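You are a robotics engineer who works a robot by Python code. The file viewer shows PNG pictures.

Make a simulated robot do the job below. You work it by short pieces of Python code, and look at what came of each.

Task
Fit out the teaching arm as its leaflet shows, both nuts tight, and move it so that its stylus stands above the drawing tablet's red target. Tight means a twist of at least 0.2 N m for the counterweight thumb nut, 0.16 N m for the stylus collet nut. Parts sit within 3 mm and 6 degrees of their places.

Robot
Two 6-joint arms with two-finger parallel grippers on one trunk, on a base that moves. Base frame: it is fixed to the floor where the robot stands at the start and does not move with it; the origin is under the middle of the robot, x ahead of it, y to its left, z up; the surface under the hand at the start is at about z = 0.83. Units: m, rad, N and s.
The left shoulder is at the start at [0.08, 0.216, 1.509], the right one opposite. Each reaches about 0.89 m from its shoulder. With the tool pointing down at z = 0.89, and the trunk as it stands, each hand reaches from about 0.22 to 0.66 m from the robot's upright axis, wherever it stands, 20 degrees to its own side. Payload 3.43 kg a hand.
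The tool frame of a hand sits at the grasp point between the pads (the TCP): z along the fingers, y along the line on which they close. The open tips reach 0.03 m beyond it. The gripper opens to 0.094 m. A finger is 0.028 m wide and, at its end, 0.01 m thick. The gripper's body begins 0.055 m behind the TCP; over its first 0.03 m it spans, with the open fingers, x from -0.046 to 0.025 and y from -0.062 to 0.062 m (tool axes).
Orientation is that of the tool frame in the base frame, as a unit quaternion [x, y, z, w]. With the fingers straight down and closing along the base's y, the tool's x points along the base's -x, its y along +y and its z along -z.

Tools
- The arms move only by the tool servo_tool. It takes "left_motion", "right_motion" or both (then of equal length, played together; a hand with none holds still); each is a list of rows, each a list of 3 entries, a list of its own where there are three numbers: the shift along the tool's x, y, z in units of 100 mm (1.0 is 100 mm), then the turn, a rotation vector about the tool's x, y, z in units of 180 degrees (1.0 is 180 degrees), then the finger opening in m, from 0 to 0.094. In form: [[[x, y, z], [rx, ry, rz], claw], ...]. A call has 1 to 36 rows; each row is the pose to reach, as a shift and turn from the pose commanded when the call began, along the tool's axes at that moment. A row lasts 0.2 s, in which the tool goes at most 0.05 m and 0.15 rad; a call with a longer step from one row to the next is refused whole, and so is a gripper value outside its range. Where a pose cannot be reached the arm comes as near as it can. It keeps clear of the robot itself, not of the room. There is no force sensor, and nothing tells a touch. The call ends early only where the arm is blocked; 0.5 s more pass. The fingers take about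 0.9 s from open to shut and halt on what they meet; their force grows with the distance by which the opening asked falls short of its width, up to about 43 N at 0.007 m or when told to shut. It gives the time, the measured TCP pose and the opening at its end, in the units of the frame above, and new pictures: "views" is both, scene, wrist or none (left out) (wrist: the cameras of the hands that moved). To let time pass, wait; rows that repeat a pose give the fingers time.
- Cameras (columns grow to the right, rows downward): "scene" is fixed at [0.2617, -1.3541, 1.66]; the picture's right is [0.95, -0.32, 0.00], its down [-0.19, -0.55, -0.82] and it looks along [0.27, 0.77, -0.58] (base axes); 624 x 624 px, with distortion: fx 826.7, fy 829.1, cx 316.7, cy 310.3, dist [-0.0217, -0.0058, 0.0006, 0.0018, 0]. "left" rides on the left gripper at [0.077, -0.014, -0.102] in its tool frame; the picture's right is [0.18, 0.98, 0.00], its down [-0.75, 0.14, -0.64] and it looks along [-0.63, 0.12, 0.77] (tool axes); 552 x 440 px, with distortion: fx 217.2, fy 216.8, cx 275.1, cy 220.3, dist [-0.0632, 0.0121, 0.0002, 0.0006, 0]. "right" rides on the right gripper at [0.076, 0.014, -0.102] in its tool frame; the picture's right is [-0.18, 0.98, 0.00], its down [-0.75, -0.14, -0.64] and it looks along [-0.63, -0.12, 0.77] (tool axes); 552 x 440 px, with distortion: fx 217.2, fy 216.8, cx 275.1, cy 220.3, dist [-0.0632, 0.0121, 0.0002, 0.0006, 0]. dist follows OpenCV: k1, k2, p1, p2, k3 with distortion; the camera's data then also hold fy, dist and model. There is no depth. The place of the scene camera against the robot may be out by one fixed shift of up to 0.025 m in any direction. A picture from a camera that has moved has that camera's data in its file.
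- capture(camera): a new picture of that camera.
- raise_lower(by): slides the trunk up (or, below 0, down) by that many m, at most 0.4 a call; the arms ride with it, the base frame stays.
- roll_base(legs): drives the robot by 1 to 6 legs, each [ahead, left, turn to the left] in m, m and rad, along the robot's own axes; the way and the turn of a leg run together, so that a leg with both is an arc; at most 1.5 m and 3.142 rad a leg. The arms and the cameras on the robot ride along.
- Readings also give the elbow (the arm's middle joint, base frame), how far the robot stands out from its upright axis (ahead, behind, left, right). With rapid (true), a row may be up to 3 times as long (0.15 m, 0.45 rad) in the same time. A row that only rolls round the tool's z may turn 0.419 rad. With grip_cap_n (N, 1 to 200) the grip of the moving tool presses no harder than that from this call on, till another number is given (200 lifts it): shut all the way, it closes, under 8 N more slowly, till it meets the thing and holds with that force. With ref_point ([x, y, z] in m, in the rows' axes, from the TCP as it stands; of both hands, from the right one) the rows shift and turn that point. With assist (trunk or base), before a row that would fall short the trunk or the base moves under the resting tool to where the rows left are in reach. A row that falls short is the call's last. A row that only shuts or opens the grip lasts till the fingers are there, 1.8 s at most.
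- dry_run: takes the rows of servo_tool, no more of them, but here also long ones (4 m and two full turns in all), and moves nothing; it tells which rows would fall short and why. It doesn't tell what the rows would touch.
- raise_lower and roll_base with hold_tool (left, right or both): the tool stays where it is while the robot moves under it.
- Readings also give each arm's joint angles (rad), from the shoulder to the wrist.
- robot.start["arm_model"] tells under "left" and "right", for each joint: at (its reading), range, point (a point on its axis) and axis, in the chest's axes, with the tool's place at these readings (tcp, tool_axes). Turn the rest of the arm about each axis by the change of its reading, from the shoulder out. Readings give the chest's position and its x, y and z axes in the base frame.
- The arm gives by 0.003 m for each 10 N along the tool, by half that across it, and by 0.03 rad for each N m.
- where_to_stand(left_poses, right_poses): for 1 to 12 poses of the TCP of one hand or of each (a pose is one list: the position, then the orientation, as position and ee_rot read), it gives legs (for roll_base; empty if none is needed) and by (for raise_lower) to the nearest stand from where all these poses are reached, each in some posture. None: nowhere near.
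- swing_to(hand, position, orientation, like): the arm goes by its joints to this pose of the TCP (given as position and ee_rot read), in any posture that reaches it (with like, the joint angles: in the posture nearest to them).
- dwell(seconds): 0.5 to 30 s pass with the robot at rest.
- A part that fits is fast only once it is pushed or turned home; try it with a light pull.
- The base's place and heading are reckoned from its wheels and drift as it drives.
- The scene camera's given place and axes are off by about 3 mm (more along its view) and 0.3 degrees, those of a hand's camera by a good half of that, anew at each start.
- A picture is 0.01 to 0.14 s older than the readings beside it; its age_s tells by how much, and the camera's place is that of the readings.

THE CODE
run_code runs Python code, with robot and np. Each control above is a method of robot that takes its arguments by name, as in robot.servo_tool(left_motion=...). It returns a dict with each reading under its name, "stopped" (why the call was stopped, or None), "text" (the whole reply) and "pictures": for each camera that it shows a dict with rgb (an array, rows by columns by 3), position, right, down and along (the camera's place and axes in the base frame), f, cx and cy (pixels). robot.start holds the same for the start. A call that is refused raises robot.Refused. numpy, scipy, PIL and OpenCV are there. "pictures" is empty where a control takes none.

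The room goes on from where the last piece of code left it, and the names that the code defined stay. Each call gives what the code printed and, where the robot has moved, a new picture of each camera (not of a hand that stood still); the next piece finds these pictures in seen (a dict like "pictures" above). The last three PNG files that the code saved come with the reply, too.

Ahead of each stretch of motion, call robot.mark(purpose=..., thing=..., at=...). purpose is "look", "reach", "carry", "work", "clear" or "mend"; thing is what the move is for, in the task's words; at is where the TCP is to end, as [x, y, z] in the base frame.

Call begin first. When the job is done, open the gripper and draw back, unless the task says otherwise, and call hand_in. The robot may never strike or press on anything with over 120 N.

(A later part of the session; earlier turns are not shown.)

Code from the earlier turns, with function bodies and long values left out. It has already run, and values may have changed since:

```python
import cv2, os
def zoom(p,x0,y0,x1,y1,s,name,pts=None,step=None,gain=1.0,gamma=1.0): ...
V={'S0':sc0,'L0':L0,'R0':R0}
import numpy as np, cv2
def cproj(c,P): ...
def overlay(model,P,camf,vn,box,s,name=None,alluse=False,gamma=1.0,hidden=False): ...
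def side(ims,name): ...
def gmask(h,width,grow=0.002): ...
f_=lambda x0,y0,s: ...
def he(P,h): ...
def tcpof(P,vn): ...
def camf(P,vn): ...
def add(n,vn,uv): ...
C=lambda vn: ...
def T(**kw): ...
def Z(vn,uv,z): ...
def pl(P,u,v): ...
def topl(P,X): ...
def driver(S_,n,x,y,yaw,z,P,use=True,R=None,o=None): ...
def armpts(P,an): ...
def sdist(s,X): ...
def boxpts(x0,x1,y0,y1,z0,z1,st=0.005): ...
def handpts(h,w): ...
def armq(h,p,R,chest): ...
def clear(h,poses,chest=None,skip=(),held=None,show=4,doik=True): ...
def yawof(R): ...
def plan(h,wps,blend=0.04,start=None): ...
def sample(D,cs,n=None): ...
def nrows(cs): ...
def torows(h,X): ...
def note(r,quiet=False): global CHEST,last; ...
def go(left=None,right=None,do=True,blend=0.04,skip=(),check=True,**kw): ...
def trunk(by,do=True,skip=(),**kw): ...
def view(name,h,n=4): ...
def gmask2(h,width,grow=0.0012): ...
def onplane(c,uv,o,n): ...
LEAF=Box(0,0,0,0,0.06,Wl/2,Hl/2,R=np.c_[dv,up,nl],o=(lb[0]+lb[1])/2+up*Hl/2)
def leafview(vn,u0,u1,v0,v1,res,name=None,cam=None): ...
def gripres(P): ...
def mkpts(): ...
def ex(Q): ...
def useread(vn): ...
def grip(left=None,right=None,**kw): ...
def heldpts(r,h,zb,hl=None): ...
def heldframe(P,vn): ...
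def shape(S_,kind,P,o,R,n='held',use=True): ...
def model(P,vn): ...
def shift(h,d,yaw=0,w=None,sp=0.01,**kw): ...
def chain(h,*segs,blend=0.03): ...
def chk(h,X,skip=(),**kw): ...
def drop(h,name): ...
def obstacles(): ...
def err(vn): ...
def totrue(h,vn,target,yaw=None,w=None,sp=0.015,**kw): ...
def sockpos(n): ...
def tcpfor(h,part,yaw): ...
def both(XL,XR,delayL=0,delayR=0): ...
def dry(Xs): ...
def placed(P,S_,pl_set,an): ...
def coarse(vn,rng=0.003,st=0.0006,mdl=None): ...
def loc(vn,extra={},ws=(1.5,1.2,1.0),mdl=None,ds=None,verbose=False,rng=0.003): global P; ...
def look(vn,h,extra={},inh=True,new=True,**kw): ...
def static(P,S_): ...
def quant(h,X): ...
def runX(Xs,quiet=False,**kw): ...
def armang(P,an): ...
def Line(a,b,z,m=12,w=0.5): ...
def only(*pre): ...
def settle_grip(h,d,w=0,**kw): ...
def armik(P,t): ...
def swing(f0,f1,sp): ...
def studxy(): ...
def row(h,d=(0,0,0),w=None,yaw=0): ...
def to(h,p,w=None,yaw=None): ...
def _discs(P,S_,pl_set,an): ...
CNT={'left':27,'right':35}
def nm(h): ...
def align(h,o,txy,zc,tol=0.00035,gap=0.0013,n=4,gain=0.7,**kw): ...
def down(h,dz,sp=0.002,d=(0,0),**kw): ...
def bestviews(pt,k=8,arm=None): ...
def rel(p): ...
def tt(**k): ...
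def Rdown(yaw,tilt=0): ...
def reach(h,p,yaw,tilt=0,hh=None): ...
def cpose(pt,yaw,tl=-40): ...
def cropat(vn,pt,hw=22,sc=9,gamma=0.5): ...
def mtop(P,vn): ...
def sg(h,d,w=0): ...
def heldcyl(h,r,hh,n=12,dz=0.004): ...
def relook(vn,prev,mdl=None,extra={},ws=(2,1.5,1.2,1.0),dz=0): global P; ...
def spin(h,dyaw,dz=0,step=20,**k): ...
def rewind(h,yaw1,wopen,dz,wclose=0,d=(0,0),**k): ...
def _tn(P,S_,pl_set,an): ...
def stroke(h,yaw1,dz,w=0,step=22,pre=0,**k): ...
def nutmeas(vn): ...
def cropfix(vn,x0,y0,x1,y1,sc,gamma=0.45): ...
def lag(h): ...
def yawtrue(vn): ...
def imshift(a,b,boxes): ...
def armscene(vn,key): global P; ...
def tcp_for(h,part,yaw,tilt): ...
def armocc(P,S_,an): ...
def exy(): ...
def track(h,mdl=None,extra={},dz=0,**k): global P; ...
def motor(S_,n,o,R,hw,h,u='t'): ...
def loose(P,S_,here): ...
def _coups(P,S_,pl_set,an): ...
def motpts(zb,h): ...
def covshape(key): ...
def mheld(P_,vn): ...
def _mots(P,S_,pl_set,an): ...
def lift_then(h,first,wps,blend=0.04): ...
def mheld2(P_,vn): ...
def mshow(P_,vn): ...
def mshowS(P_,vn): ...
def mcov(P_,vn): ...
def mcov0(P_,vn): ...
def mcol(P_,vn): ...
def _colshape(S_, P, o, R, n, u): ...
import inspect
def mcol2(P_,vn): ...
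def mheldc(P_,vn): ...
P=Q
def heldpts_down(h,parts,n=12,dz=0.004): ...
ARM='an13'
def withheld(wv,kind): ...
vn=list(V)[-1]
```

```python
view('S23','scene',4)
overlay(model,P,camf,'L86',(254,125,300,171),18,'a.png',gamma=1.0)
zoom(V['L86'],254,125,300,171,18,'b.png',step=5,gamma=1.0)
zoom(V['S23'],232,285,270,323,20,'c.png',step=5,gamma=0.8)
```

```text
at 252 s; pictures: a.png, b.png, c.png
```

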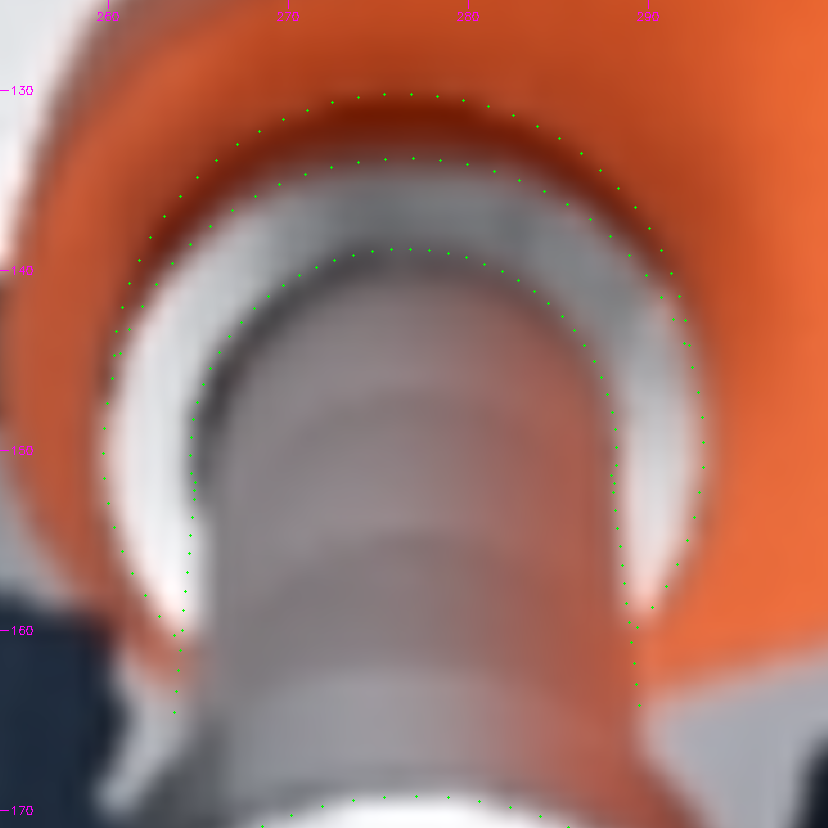

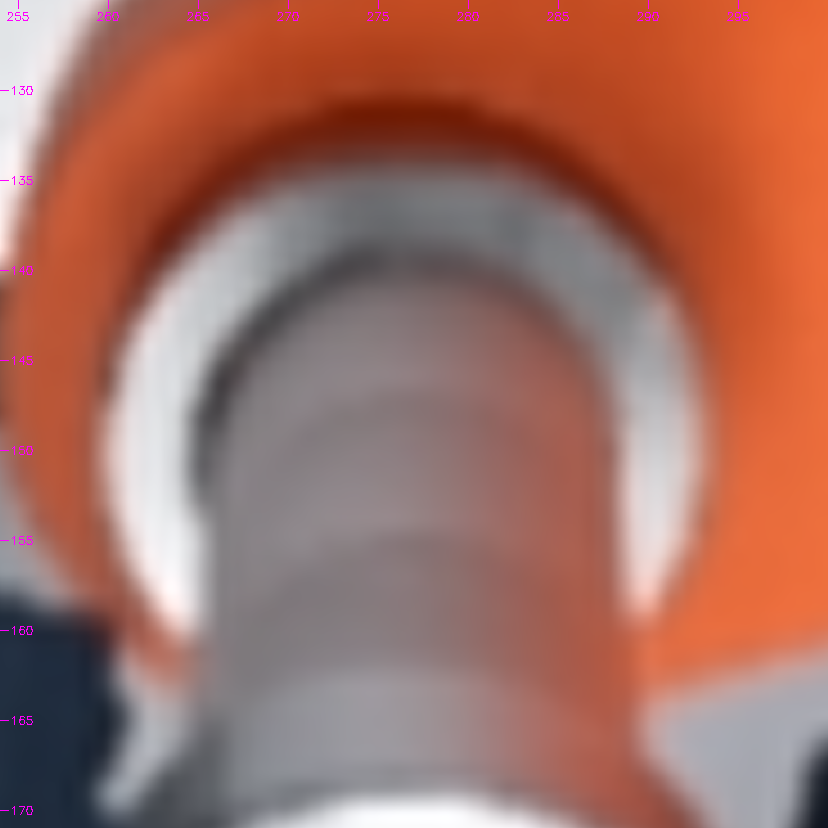

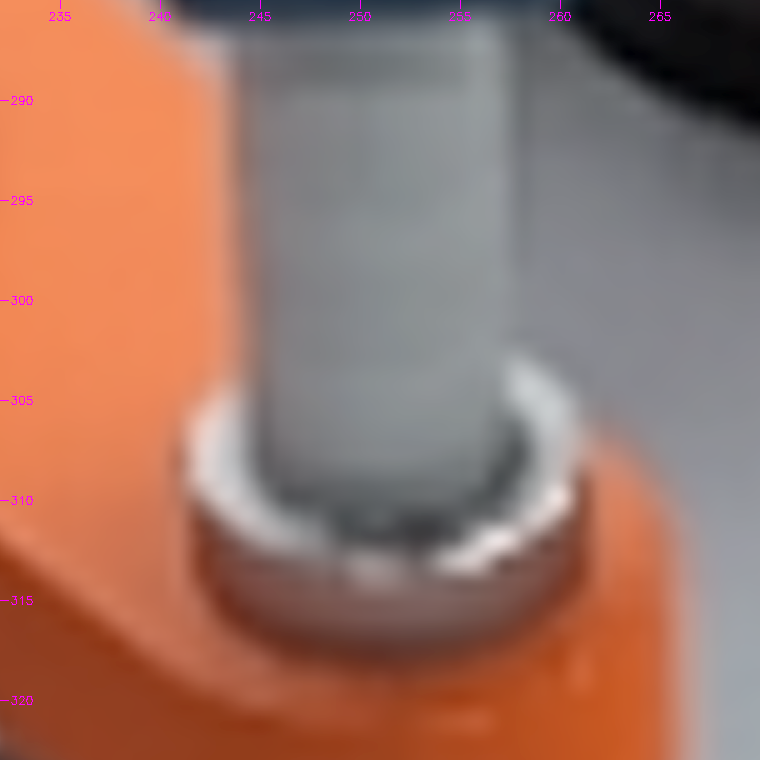

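```python
dv=-0.0008*np.array([np.cos(np.radians(76)),np.sin(np.radians(76))])
runX({'left':np.array([row('left',np.r_[dv,0]),row('left',np.r_[dv,-0.001])])})
o=track('left',extra={'an13':0.003}); print(armpts(P,P[ARM])[2], err(list(V)[-1]))
vn=list(V)[-1]
zoom(V[vn],254,125,300,171,18,'b.png',step=5,gamma=1.0)
```

```text
t 252.2 stopped None trunk 0.01
L cmd [ 0.505  -0.3908  1.0226] yaw -14.0 | meas-cmd mm [ 0.6 -2.4  3.9] mrad [6.4 3.2 1.8] w 0.0243
R cmd [ 0.76 -0.78  1.  ] yaw -55.0 | meas-cmd mm [-1.1 -1.4 -1.6] mrad [-1.8  0.9 -2.2] w 0.0764
L87 true [ 0.5059 -0.3924  1.0245] true-cmd [ 1.  -1.5  1.9] [3.9 3.2 2.4] true-read [ 0.3  0.8 -1.5 -2.5 -0.   0.6] {'an13': array([ 3.5521, -1.258 ])} n 479  | other n 479
   held/tcp [ 0.5062 -0.3923  1.0017]
[ 0.5058 -0.392 ] [ 0.001  -0.0015  0.0019]
at 252 s; pictures: scene, b.png
```

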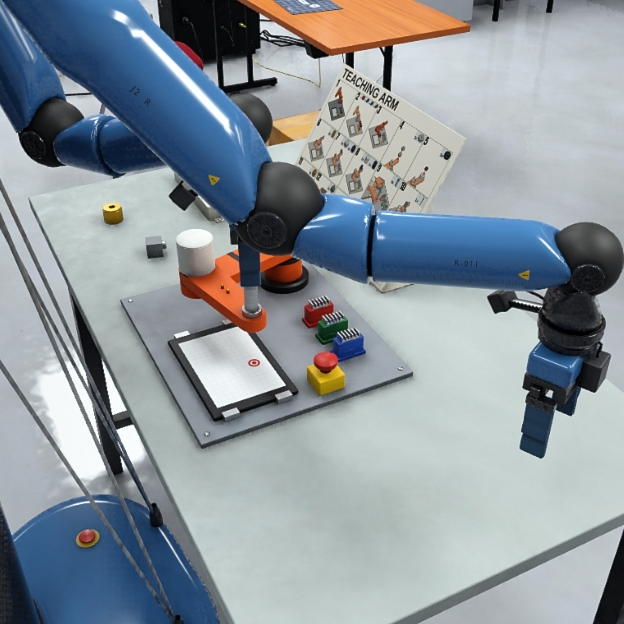

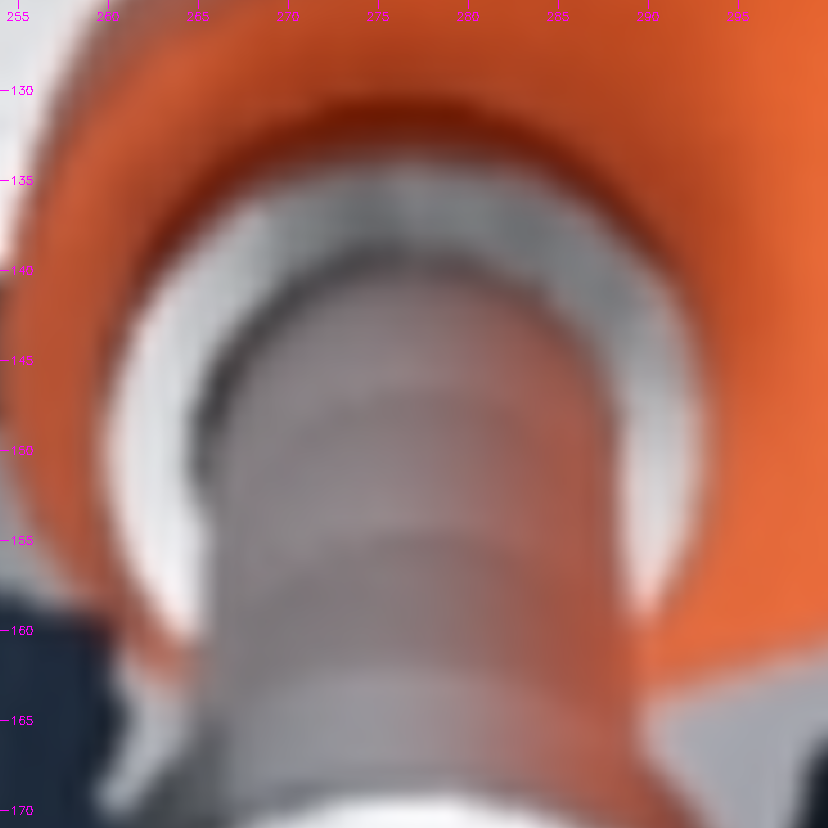

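```python
robot.mark(purpose='mend',thing='collet',at=[0.5046,-0.3907,1.0245])
dv=0.0004*np.array([np.cos(np.radians(166)),np.sin(np.radians(166))])
runX({'left':np.array([row('left',np.r_[dv,0.002])])})
o=track('left',extra={'an13':0.003}); print(armpts(P,P[ARM])[2], err(list(V)[-1]))
vn=list(V)[-1]
zoom(V[vn],254,125,300,171,18,'b.png',step=5,gamma=1.0)
```

```text
t 252.6 stopped None trunk 0.01
L cmd [ 0.5046 -0.3907  1.0246] yaw -14.0 | meas-cmd mm [ 1.1 -2.5  1.9] mrad [6.4 3.2 1.8] w 0.0243
R cmd [ 0.76 -0.78  1.  ] yaw -55.0 | meas-cmd mm [-1.1 -1.4 -1.8] mrad [-1.8  0.9 -2.2] w 0.0764
L88 true [ 0.506  -0.3924  1.0245] true-cmd [ 1.4 -1.7 -0.1] [3.7 2.9 2.3] true-read [ 0.3  0.8 -1.5 -2.8 -0.3  0.5] {'an13': array([ 3.552 , -1.2582])} n 481  | other n 481
   held/tcp [ 0.5063 -0.3923  1.0017]
[ 0.5058 -0.392 ] [ 0.0014 -0.0017 -0.0001]
at 253 s; pictures: scene, b.png
```

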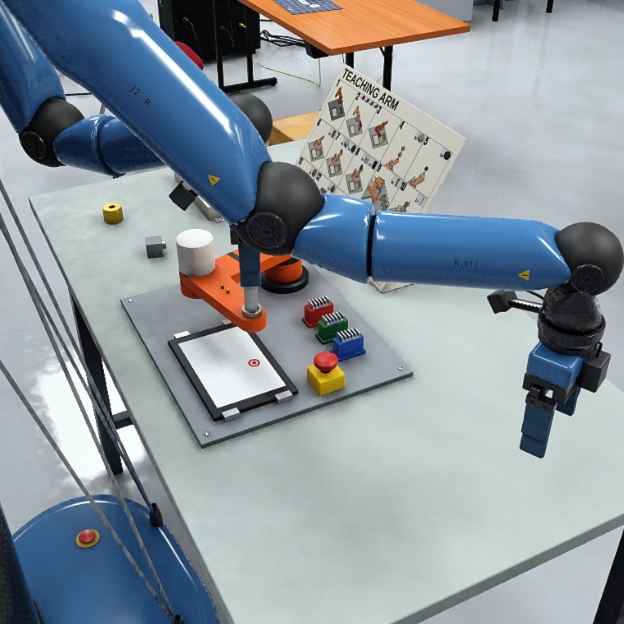

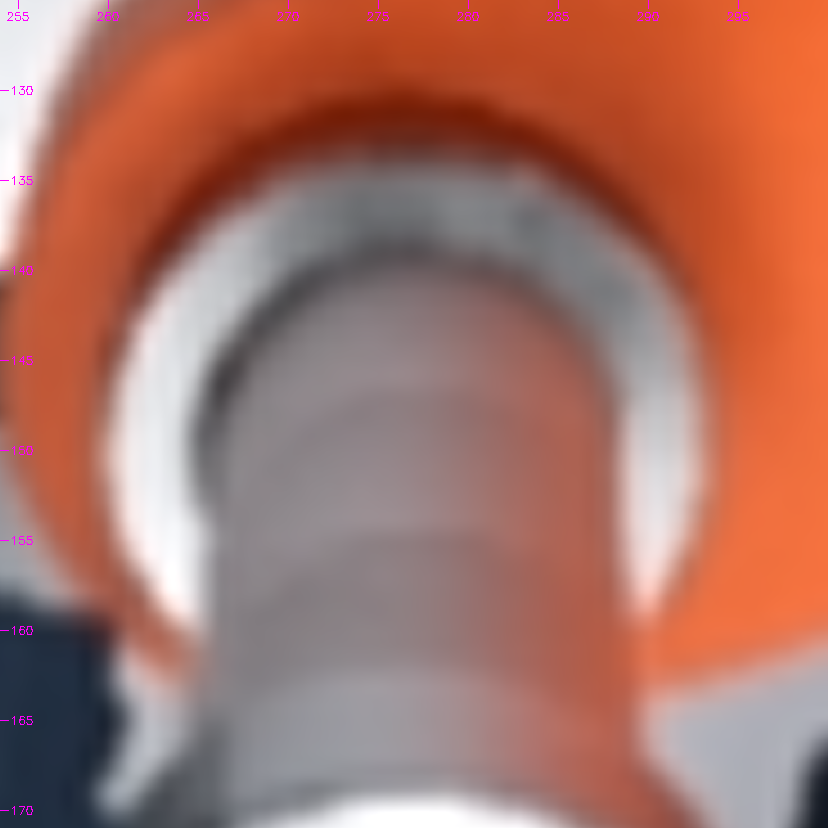

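```python
dv=0.0009*np.array([np.cos(np.radians(250)),np.sin(np.radians(250))])
runX({'left':np.array([row('left',np.r_[dv,0.0])])})
o=track('left',extra={'an13':0.003}); print(armpts(P,P[ARM])[2], err(list(V)[-1]))
vn=list(V)[-1]
zoom(V[vn],254,125,300,171,18,'b.png',step=5,gamma=1.0)
```

```text
t 253.2 stopped None trunk 0.01
L cmd [ 0.5043 -0.3916  1.0246] yaw -14.0 | meas-cmd mm [ 1.9 -2.5  2.3] mrad [ 6.  -0.7  3.8] w 0.0243
R cmd [ 0.76 -0.78  1.  ] yaw -55.0 | meas-cmd mm [-0.2 -1.3 -1.4] mrad [-1.8  0.9 -2.2] w 0.0764
L89 true [ 0.5058 -0.3932  1.0246] true-cmd [ 1.5 -1.6 -0. ] [ 4.2 -0.6  3. ] true-read [-0.4  0.9 -1.8 -1.8  0.2 -0.8] n 475 {'an13': array([ 3.5518, -1.258 ])} | other n 473
   held/tcp [ 0.5061 -0.3931  1.0018]
[ 0.5058 -0.3919] [ 0.0015 -0.0016 -0.    ]
at 253 s; pictures: scene, b.png
```

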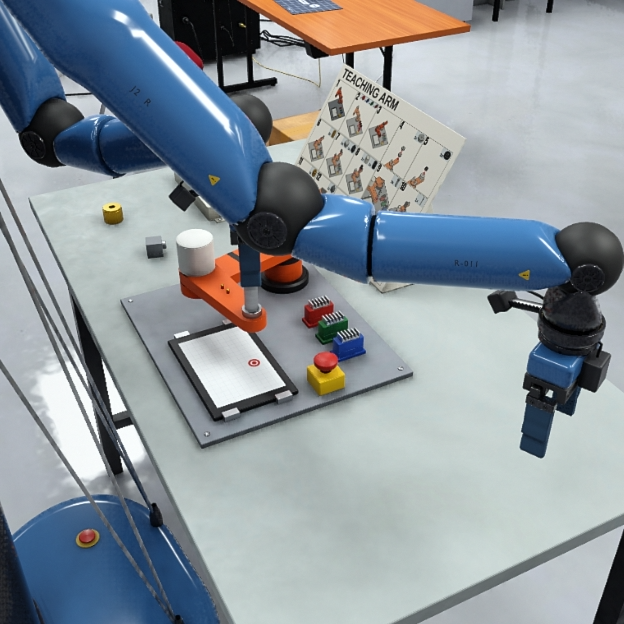

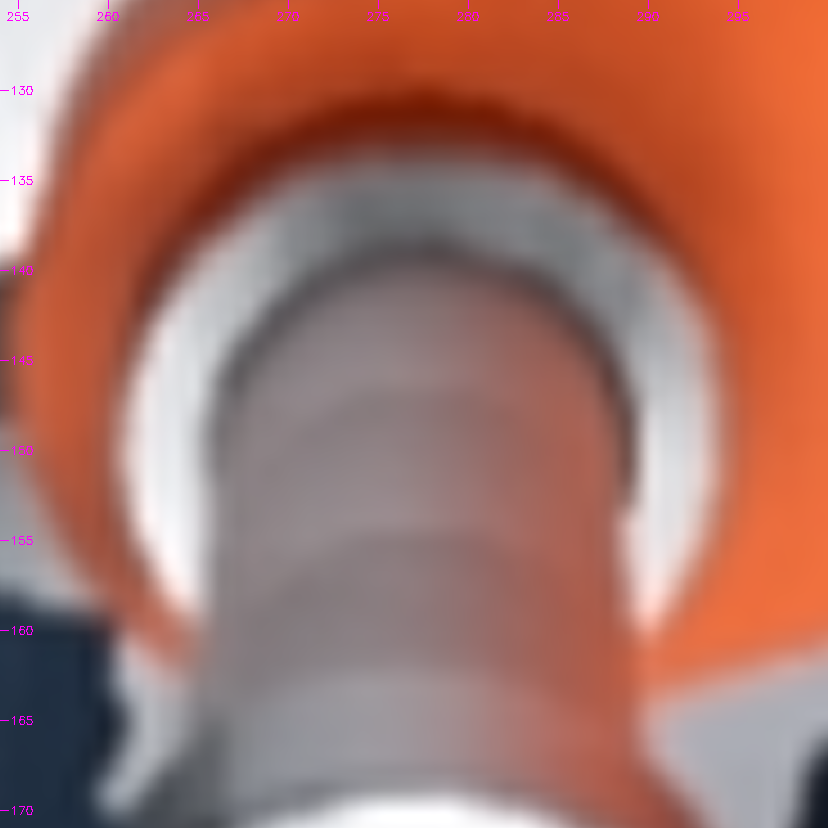

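```python
dv=0.0006*np.array([np.cos(np.radians(160)),np.sin(np.radians(160))])
runX({'left':np.array([row('left',np.r_[dv,-0.0004]),row('left',np.r_[dv,-0.002])])})
o=track('left',extra={'an13':0.003}); print(armpts(P,P[ARM])[2], err(list(V)[-1]))
vn=list(V)[-1]
zoom(V[vn],254,125,300,171,18,'b.png',step=5,gamma=1.0)
```

```text
t 253.7 stopped None trunk 0.01
L cmd [ 0.5037 -0.3914  1.0226] yaw -14.0 | meas-cmd mm [ 2.1 -2.5  4.3] mrad [ 1.5 -4.2  3.8] w 0.0243
R cmd [ 0.76 -0.78  1.  ] yaw -55.0 | meas-cmd mm [-0.3 -1.1 -1.1] mrad [-1.8  0.9 -2.2] w 0.0764
L90 true [ 0.5053 -0.3929  1.0246] true-cmd [ 1.6 -1.6  2. ] [ 0.4 -2.2  2.5] true-read [-0.5  1.  -1.8 -1.1  2.  -1.3] n 481 {'an13': array([ 3.5516, -1.26  ])} | other n 478
   held/tcp [ 0.5057 -0.3929  1.0018]
[ 0.5055 -0.392 ] [ 0.0016 -0.0016  0.002 ]
at 254 s; pictures: scene, b.png
```

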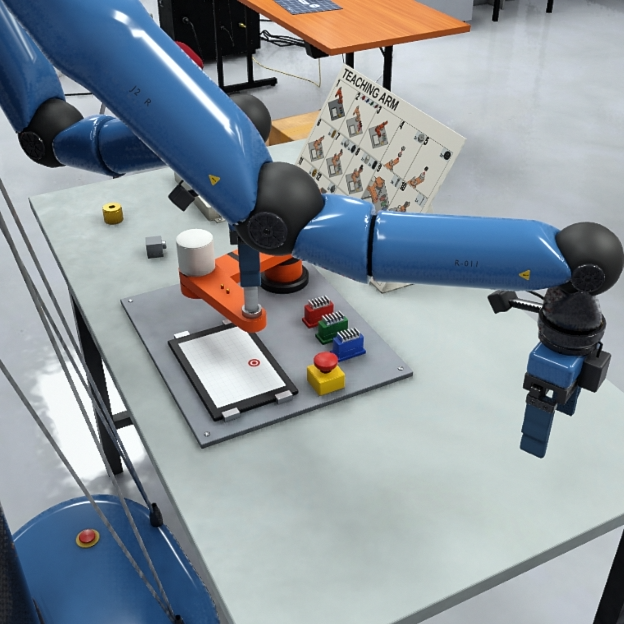

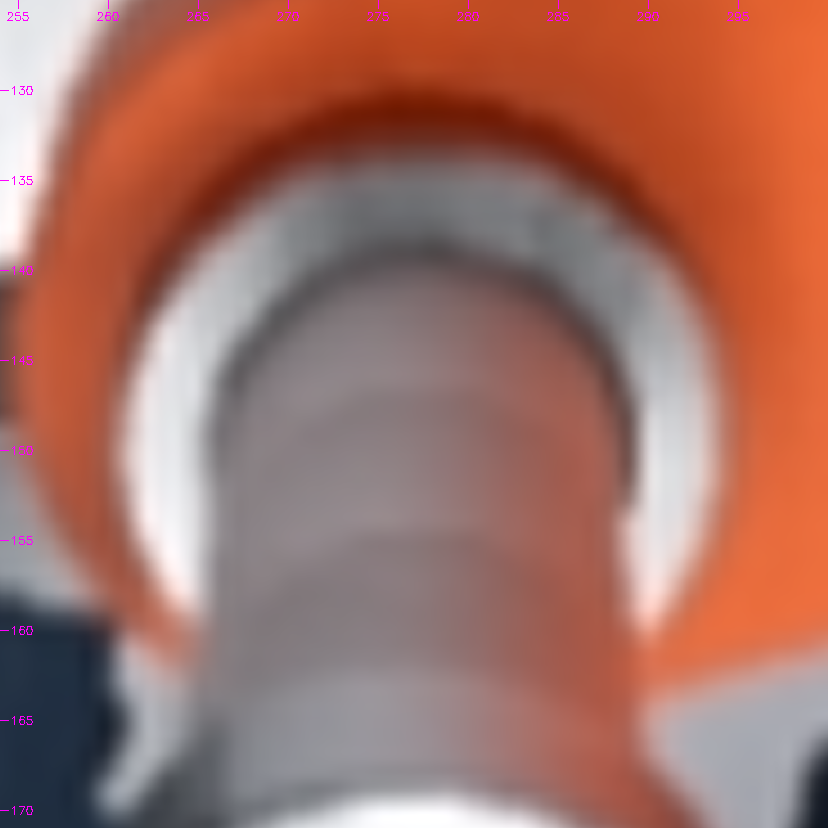

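```python
view('S24','scene',10)
view('L91','left',8); V['L91']['held']='collet'; CNT['left']=91
loc('L91',{},ws=(2,1.5,1.2,1.0))
zoom(V['S24'],232,275,270,323,20,'c.png',step=5,gamma=0.8)
zoom(V['L91'],254,125,300,205,12,'b.png',step=5,gamma=1.0)
im=V['S24']['rgb'].astype(float)
np.set_printoptions(linewidth=220)
print('cols',np.arange(238,265))
for v_ in (288,292,296,300,303,305,306,307,308,309,310,311,312,313,314): print(v_,im[v_,238:265,2].round().astype(int))
im=V['L91']['rgb'].astype(float)
print('rows',np.arange(130,146))
for u_ in (273,275,277,279,281): print(u_,im[130:146,u_,1].round().astype(int))
print('cols',np.arange(258,297))
for v_ in (144,147,150,153,156,159): print(v_,im[v_,258:297,1].round().astype(int))
```

```text
L91 true [ 0.5053 -0.3929  1.0246] true-cmd [ 1.6 -1.6  2. ] [ 0.5 -2.2  2.5] true-read [-0.5  1.  -1.8 -1.   2.  -1.3] {} n 479
cols [238 239 240 241 242 243 244 245 246 247 248 249 250 251 252 253 254 255 256 257 258 259 260 261 262 263 264]
288 [ 73  76  85 105 141 129  97  96  95  92  93  95  99 101 106 111 116 125 135 122  89  89  87  83  53  19   5]
292 [ 71  71  70  73  84  96  84  99 107 109 113 117 117 124 127 130 133 135 138 129 102 106 104 102 100  99  97]
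296 [ 69  70  71  72  80  95  88  98 110 113 116 118 121 123 126 132 133 138 139 136 116 119 119 118 116 114 113]
300 [ 70  70  70  71  77  90  89  89 103 109 113 117 123 125 128 130 132 133 136 135 127 126 125 123 122 122 122]
303 [ 69  70  70  71  76  93  94  92 107 112 116 119 123 126 128 131 133 136 137 135 138 128 124 124 125 125 124]
305 [ 68  68  71  80 109 158 143  94 105 112 117 122 125 129 131 133 133 132 133 131 170 192 178 126 121 124 125]
306 [ 67  68  73  90 149 188 150  93 101 108 113 118 122 126 128 129 128 129 127 112 131 180 184 139 116 120 125]
307 [ 66  68  75  94 179 196 153  90  97 106 110 115 120 123 124 124 125 125 120 106 107 162 169 152 121 111 120]
308 [ 66  68  78  93 182 190 144  83  88  98 105 111 116 119 120 120 117 114 109  90  93 154 165 139 116 106 110]
309 [ 66  68  77  85 169 194 155  88  81  86  91  96 102 105 106 106 106 107 100  82 108 156 150  88  92  94 101]
310 [ 64  65  73  77 102 180 173 128 104  99  83  84  86  89  93  97  98  94  90  93 126 166 143  58  82  79  90]
311 [ 62  63  69  70  45 104 172 152 132 132  97  89  89  87  76  69  75  81  95 105 146 171  83  42  73  69  72]
312 [ 61  62  66  67  35  49  88 122 131 129 109  68  52  40  47  46  73  98 179 215 142  72  46  38  68  64  63]
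313 [ 61  61  65  68  31  39  51  61  76  95 101 108 117  73  85  80 135 179 173  86  64  53  40  32  66  58  59]
314 [ 61  60  61  66  21  30  43  51  56  62  73  92 112 106  95  81  83  81  78  62  56  46  27  28  54  49  51]
rows [130 131 132 133 134 135 136 137 138 139 140 141 142 143 144 145]
273 [ 61  36  31  42  64  98 108 109 109  97  85  94 109 118 124 128]
275 [ 48  28  33  52  80 106 107 104  95  81  85 101 113 120 124 128]
277 [ 45  27  34  52  82 106 109 104  93  77  86 101 109 115 119 123]
279 [ 49  29  34  54  84 109 114 111  97  75  80  94 103 107 110 114]
281 [ 58  31  32  54  88 114 119 119 115  94  75  82  93  97 101 103]
cols [258 259 260 261 262 263 264 265 266 267 268 269 270 271 272 273 274 275 276 277 278 279 280 281 282 283 284 285 286 287 288 289 290 291 292 293 294 295 296]
144 [ 85  84  81  77 132 213 217 205 193 141 100  95 109 118 122 124 124 124 122 119 115 110 106 101  95  91  87  81  72  68 103 148 164 166 162 136  97  84  87]
147 [ 85  85  91 133 211 223 220 207 137 103 116 124 129 132 131 128 124 122 121 119 115 110 106 104 101  98  95  92  92  89  72 109 177 192 191 175 127  97  94]
150 [ 85  84 102 172 223 227 222 182 125 121 127 127 125 124 125 125 126 126 124 122 118 114 109 104  99  95  92  91  93  96  92  91 204 213 208 193 138 103 100]
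153 [ 84  83  89 139 225 235 231 202 149 128 126 128 130 131 133 133 134 134 132 128 124 120 114 109 104  99  95  92  91  93 101 137 212 217 211 176 124 104 103]
156 [123  96  85  91 145 222 239 197 138 126 128 128 128 127 126 123 121 121 120 117 114 110 105 101  97  96  93  93  93  93 109 175 218 216 186 133 108 106 106]
159 [ 92  90  82  91  99 123 160 164 130 123 120 118 119 119 121 121 122 122 120 118 115 111 107 103  99  95  91  88  87  88  95 140 193 151 114 108 107 107 107]
at 254 s; pictures: c.png, b.png
```

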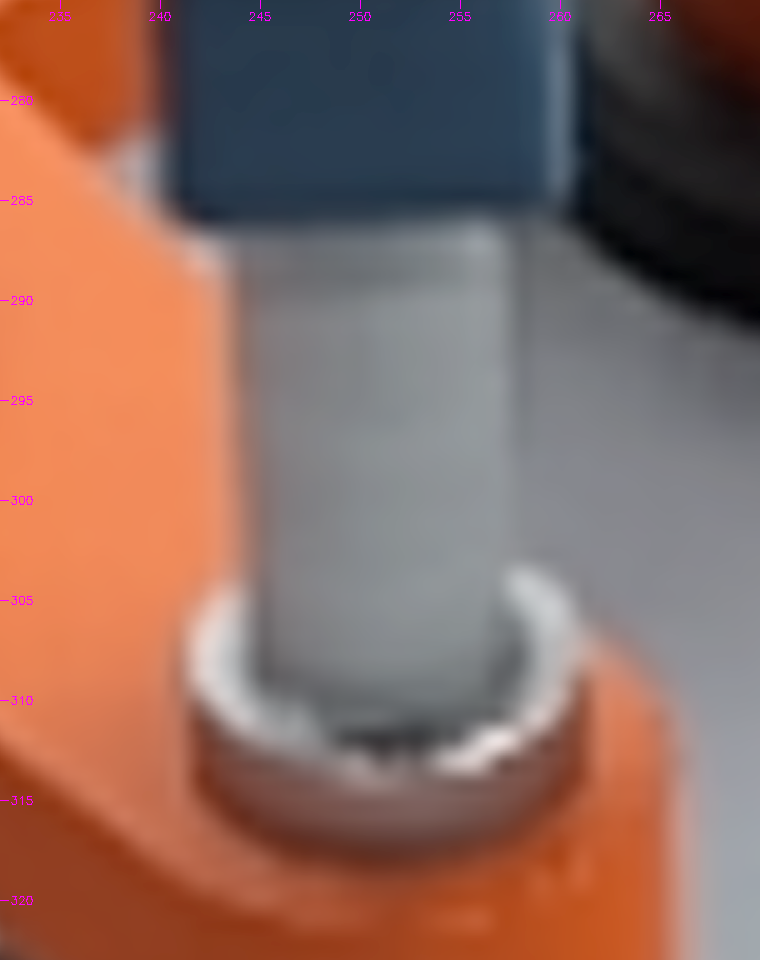

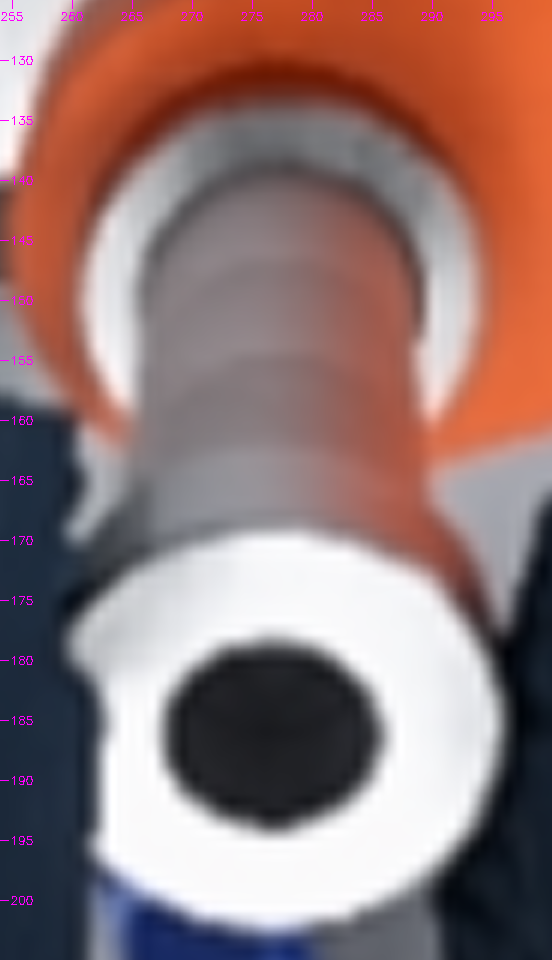

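```python
cands=[]
for vn,v in V.items():
    if vn[0] not in 'LR' or 'arm' not in v: continue
    try:
        an=armang(P,v['arm']); tt_=armpts(P,an)[2]; cam_=camf(P,vn); pt=np.r_[tt_,0.9408]; uv=cproj(cam_,pt[None])[0]
        p_,R_=tcpof(P,vn); cp=p_+R_@np.array([0.077,-0.014 if vn[0]=='L' else 0.014,-0.102]); dd=pt-cp
        if 15<uv[0]<535 and 15<uv[1]<250 and v.get('held')!='collet': cands.append((round(np.linalg.norm(dd),3),vn,uv[:2].round(),round(np.degrees(np.arctan2(np.hypot(*dd[:2]),-dd[2])))))
    except Exception as ex_: pass
cands.sort(key=lambda c:c[0]); print(cands[:30])
```

```text
[(np.float64(0.116), 'L10', array([ 21., 190.]), 58), (np.float64(0.146), 'L18', array([276., 186.]), 32), (np.float64(0.146), 'L19', array([277., 186.]), 32), (np.float64(0.148), 'L17', array([278., 185.]), 32), (np.float64(0.148), 'L20', array([276., 187.]), 32), (np.float64(0.148), 'L21', array([277., 187.]), 32), (np.float64(0.15), 'L22', array([280., 190.]), 33), (np.float64(0.171), 'L16', array([276., 167.]), 27), (np.float64(0.209), 'L80', array([ 30., 149.]), 52), (np.float64(0.211), 'L78', array([ 31., 149.]), 52), (np.float64(0.211), 'L79', array([ 31., 149.]), 52), (np.float64(0.214), 'L77', array([ 37., 147.]), 51), (np.float64(0.224), 'L59', array([ 61., 137.]), 47), (np.float64(0.226), 'L56', array([ 59., 135.]), 47), (np.float64(0.226), 'L57', array([ 60., 135.]), 47), (np.float64(0.227), 'L58', array([ 61., 135.]), 47), (np.float64(0.227), 'L76', array([ 63., 135.]), 47), (np.float64(0.231), 'L55', array([ 66., 132.]), 46), (np.float64(0.236), 'L54', array([ 74., 130.]), 45), (np.float64(0.239), 'L53', array([ 81., 127.]), 43), (np.float64(0.241), 'L75', array([ 78., 127.]), 44), (np.float64(0.245), 'L74', array([ 86., 125.]), 43), (np.float64(0.248), 'L73',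 array([ 87., 127.]), 43), (np.float64(0.261), 'L0', array([127.,  65.]), 30), (np.float64(0.261), 'L39', array([295.,  30.]), 43), (np.float64(0.28), 'L2', array([146., 190.]), 44)]
at 254 s; pictures: none, as the robot has not moved
```

```python
zoom(V['L16'],246,140,306,200,14,'a.png',step=10,gamma=0.5)
zoom(V['L21'],247,157,307,217,14,'b.png',step=10,gamma=0.5)
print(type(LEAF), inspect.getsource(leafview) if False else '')
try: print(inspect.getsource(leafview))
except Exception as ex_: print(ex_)
print(os.listdir('.'))
```

```text
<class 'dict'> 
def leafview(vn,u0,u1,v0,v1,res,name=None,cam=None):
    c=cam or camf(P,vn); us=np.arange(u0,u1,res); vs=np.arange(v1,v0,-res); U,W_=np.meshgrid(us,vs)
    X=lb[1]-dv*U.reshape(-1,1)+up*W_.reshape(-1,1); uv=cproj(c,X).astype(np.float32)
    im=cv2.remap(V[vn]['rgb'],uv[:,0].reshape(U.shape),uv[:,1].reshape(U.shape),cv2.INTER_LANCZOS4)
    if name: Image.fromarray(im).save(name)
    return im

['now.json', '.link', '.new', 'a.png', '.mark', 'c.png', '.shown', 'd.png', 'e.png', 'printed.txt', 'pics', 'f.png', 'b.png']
at 254 s; pictures: a.png, b.png
```

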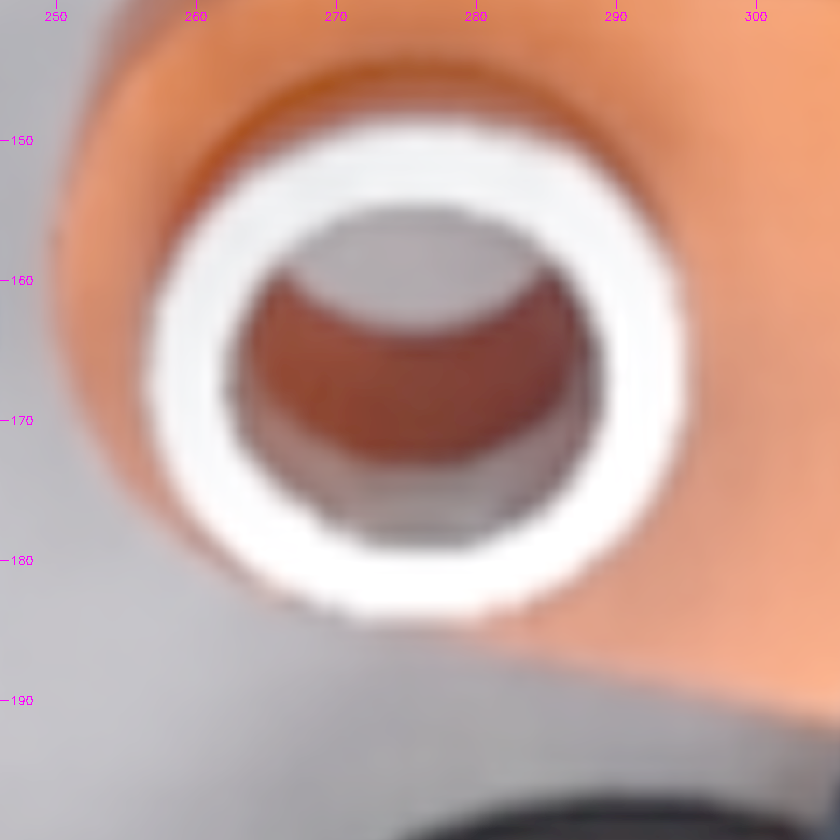

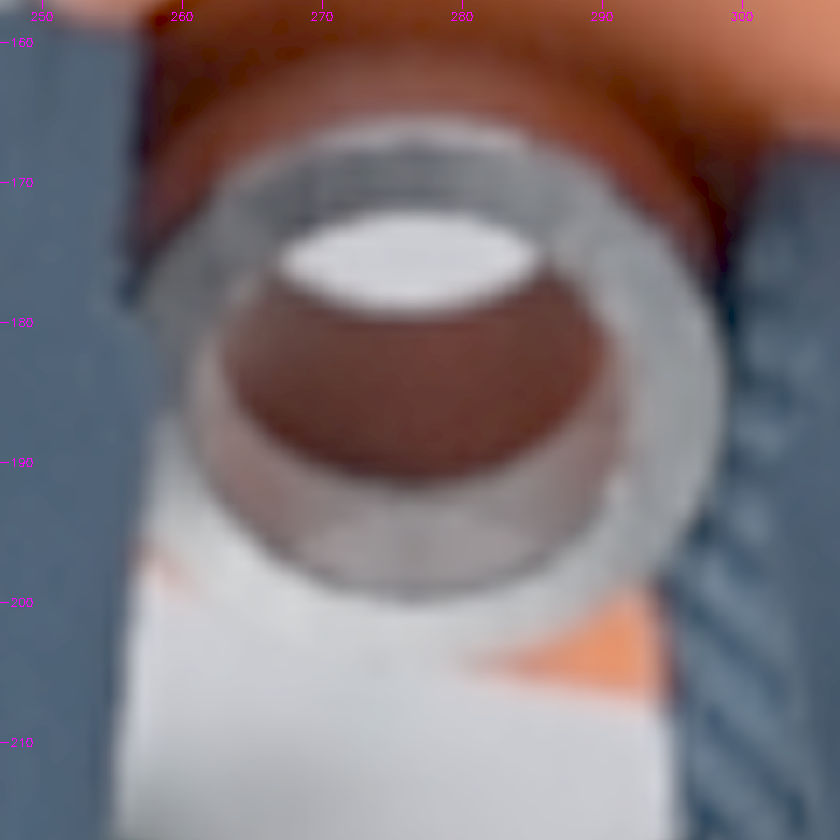

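```python
def gaps(vn):
    im=V[vn]['rgb'].astype(float)
    print(' top',im[134:144,276:280,1].mean(1).round().astype(int),' row148',im[147:150,262:270,1].mean(0).round().astype(int),im[147:150,285:293,1].mean(0).round().astype(int))
gaps('L88'); gaps('L91')
dv=0.0006*np.array([np.cos(np.radians(110)),np.sin(np.radians(110))])
runX({'left':np.array([row('left',np.r_[dv,0.0007])])})
o=track('left',extra={'an13':0.003}); print(armpts(P,P[ARM])[2], err(list(V)[-1]))
vn=list(V)[-1]; gaps(vn)
zoom(V[vn],254,125,300,171,18,'b.png',step=5,gamma=1.0)
```

```text
top [ 79 112 120 116 104  86  91 105 114 118]  row148 [230 230 209 132  87 110 128 132] [ 99  98  98 112 168 190 191 181]
 top [ 82 107 111 106  93  75  84  99 108 113]  row148 [216 224 220 193 128 110 121 125] [ 93  93  93  80  96 188 200 198]
t 254.0 stopped None trunk 0.01
L cmd [ 0.5035 -0.3908  1.0233] yaw -14.0 | meas-cmd mm [ 2.2 -3.1  3.6] mrad [ 1.7 -2.2  3.8] w 0.0243
R cmd [ 0.76 -0.78  1.  ] yaw -55.0 | meas-cmd mm [-0.4 -1.2 -1.3] mrad [-1.8  0.9 -2.2] w 0.0764
L92 true [ 0.5052 -0.3931  1.0246] true-cmd [ 1.7 -2.3  1.3] [ 1.3 -1.8  2.6] true-read [-0.5  0.8 -1.8 -0.4  0.5 -1.3] {'an13': array([ 3.5518, -1.261 ])} n 470  | other n 470
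   held/tcp [ 0.5056 -0.3931  1.0018]
[ 0.5053 -0.3921] [ 0.0017 -0.0023  0.0013]
 top [ 83 108 112 108  95  78  88 102 112 116]  row148 [222 230 227 199 133 115 126 130] [ 98  97  97  82  99 191 203 201]
at 254 s; pictures: scene, b.png
```

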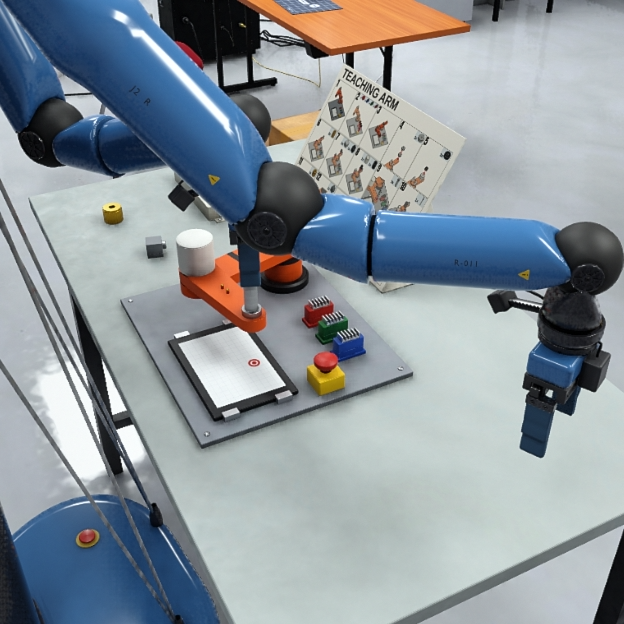

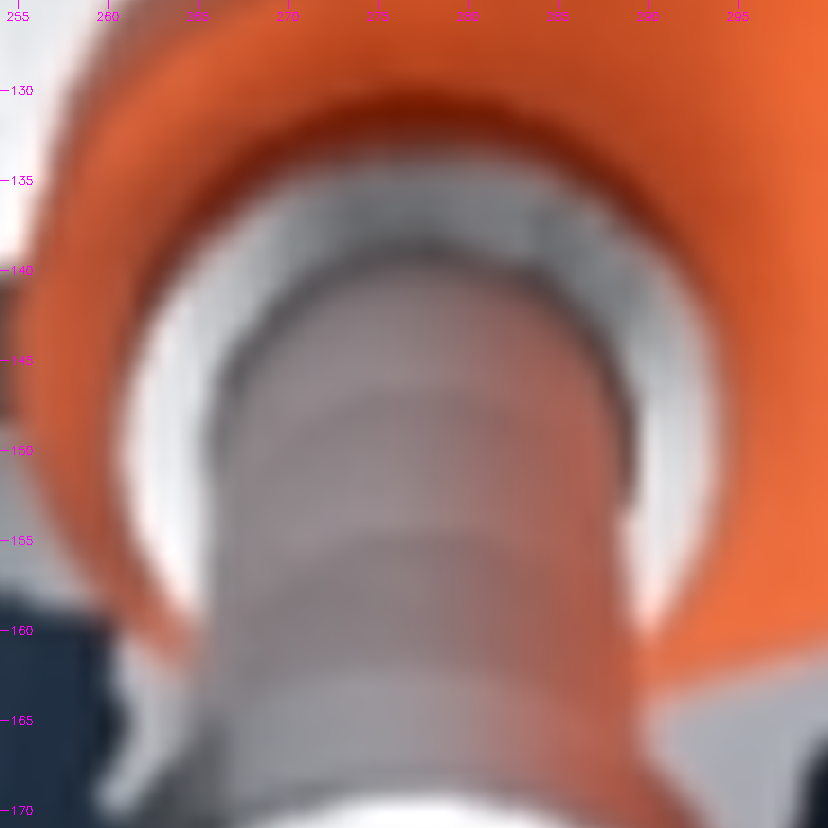

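```python
runX({'left':np.array([row('left',np.r_[0.0004,0,0.0023])])})
o=track('left',extra={'an13':0.003}); print(armpts(P,P[ARM])[2], err(list(V)[-1]))
vn=list(V)[-1]; gaps(vn)
zoom(V[vn],254,125,300,171,18,'b.png',step=5,gamma=1.0)
```

```text
t 254.5 stopped None trunk 0.01
L cmd [ 0.5039 -0.3908  1.0256] yaw -14.0 | meas-cmd mm [ 2.  -2.9  1.3] mrad [-1.7  2.2  3.8] w 0.0243
R cmd [ 0.76 -0.78  1.  ] yaw -55.0 | meas-cmd mm [-0.3 -1.5 -1.5] mrad [-1.8  0.9 -2.2] w 0.0764
L93 true [ 0.5054 -0.3928  1.0246] true-cmd [ 1.5 -2.  -1. ] [-2.   2.7  2.3] true-read [-0.5  0.9 -1.8 -0.3  0.4 -1.6] {'an13': array([ 3.5515, -1.2621])} n 470  | other n 463
   held/tcp [ 0.5057 -0.3929  1.0018]
[ 0.5051 -0.3921] [ 0.0015 -0.002  -0.001 ]
 top [ 86 109 112 108  93  75  87 102 110 114]  row148 [216 221 216 186 123 111 122 126] [ 95  95  94  79  94 184 196 194]
at 255 s; pictures: scene, b.png
```

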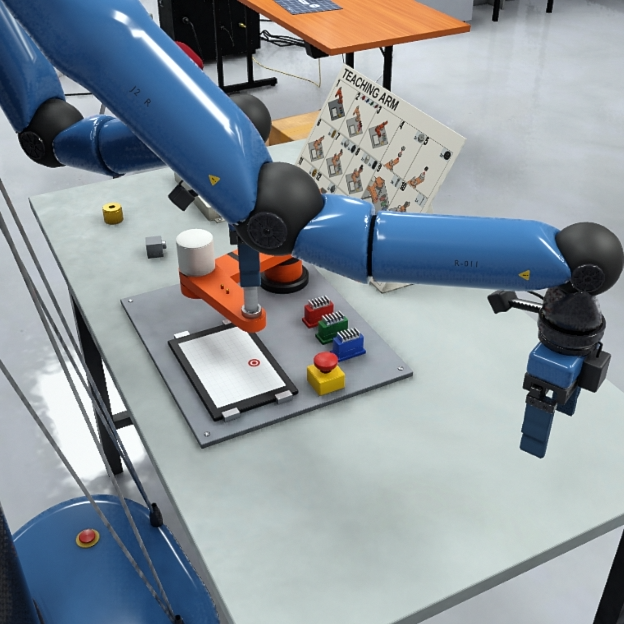

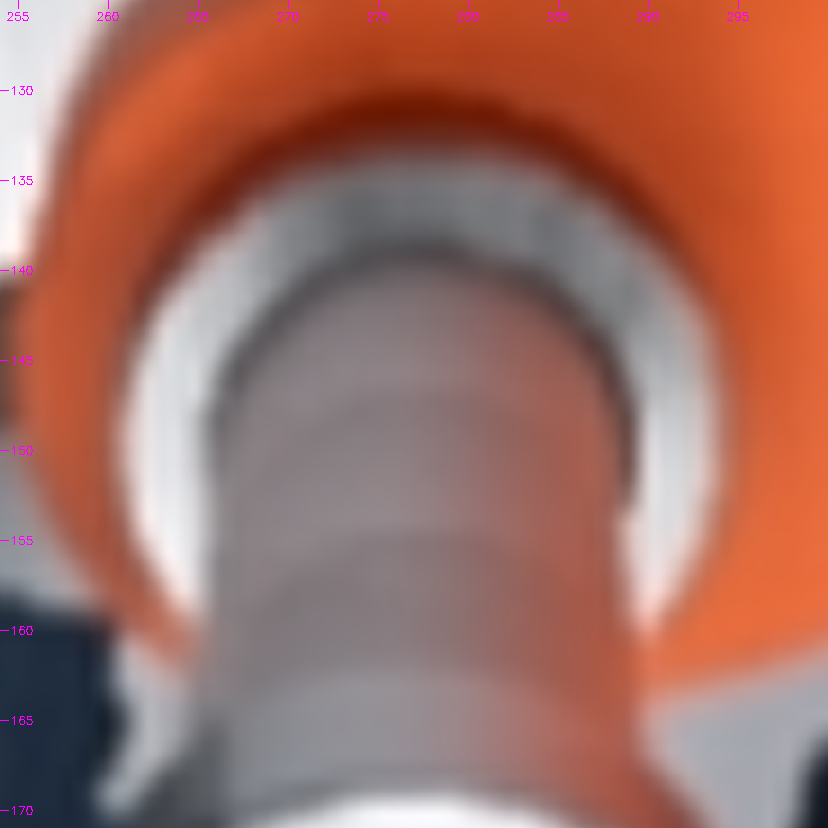

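```python
runX({'left':np.array([row('left',np.r_[0.0,0,0.0015])])})
o=track('left',extra={'an13':0.003}); print(armpts(P,P[ARM])[2], err(list(V)[-1]))
vn=list(V)[-1]; gaps(vn)
zoom(V[vn],254,125,300,171,18,'b.png',step=5,gamma=1.0)
```

```text
t 255.2 stopped None trunk 0.01
L cmd [ 0.5039 -0.3908  1.0271] yaw -14.0 | meas-cmd mm [ 1.1 -2.1  0.3] mrad [-4.   0.5  3.8] w 0.0243
R cmd [ 0.76 -0.78  1.  ] yaw -55.0 | meas-cmd mm [-0.2 -1.7 -1.5] mrad [-1.8  0.9 -2.2] w 0.0764
L94 true [ 0.505  -0.3926  1.0257] true-cmd [ 1.1 -1.8 -1.4] [-4.8  1.6  2.3] true-read [ 0.   0.3 -1.2 -0.8  1.1 -1.6] {'an13': array([ 3.5507, -1.2625])} n 489  | other n 489
   held/tcp [ 0.5053 -0.3928  1.0029]
[ 0.505 -0.392] [ 0.0011 -0.0018 -0.0014]
 top [ 86 105 106 102  86  75  97 109 115 118]  row148 [214 224 222 207 151 120 126 130] [ 98  98  96  83  92 186 201 200]
at 255 s; pictures: scene, b.png
```

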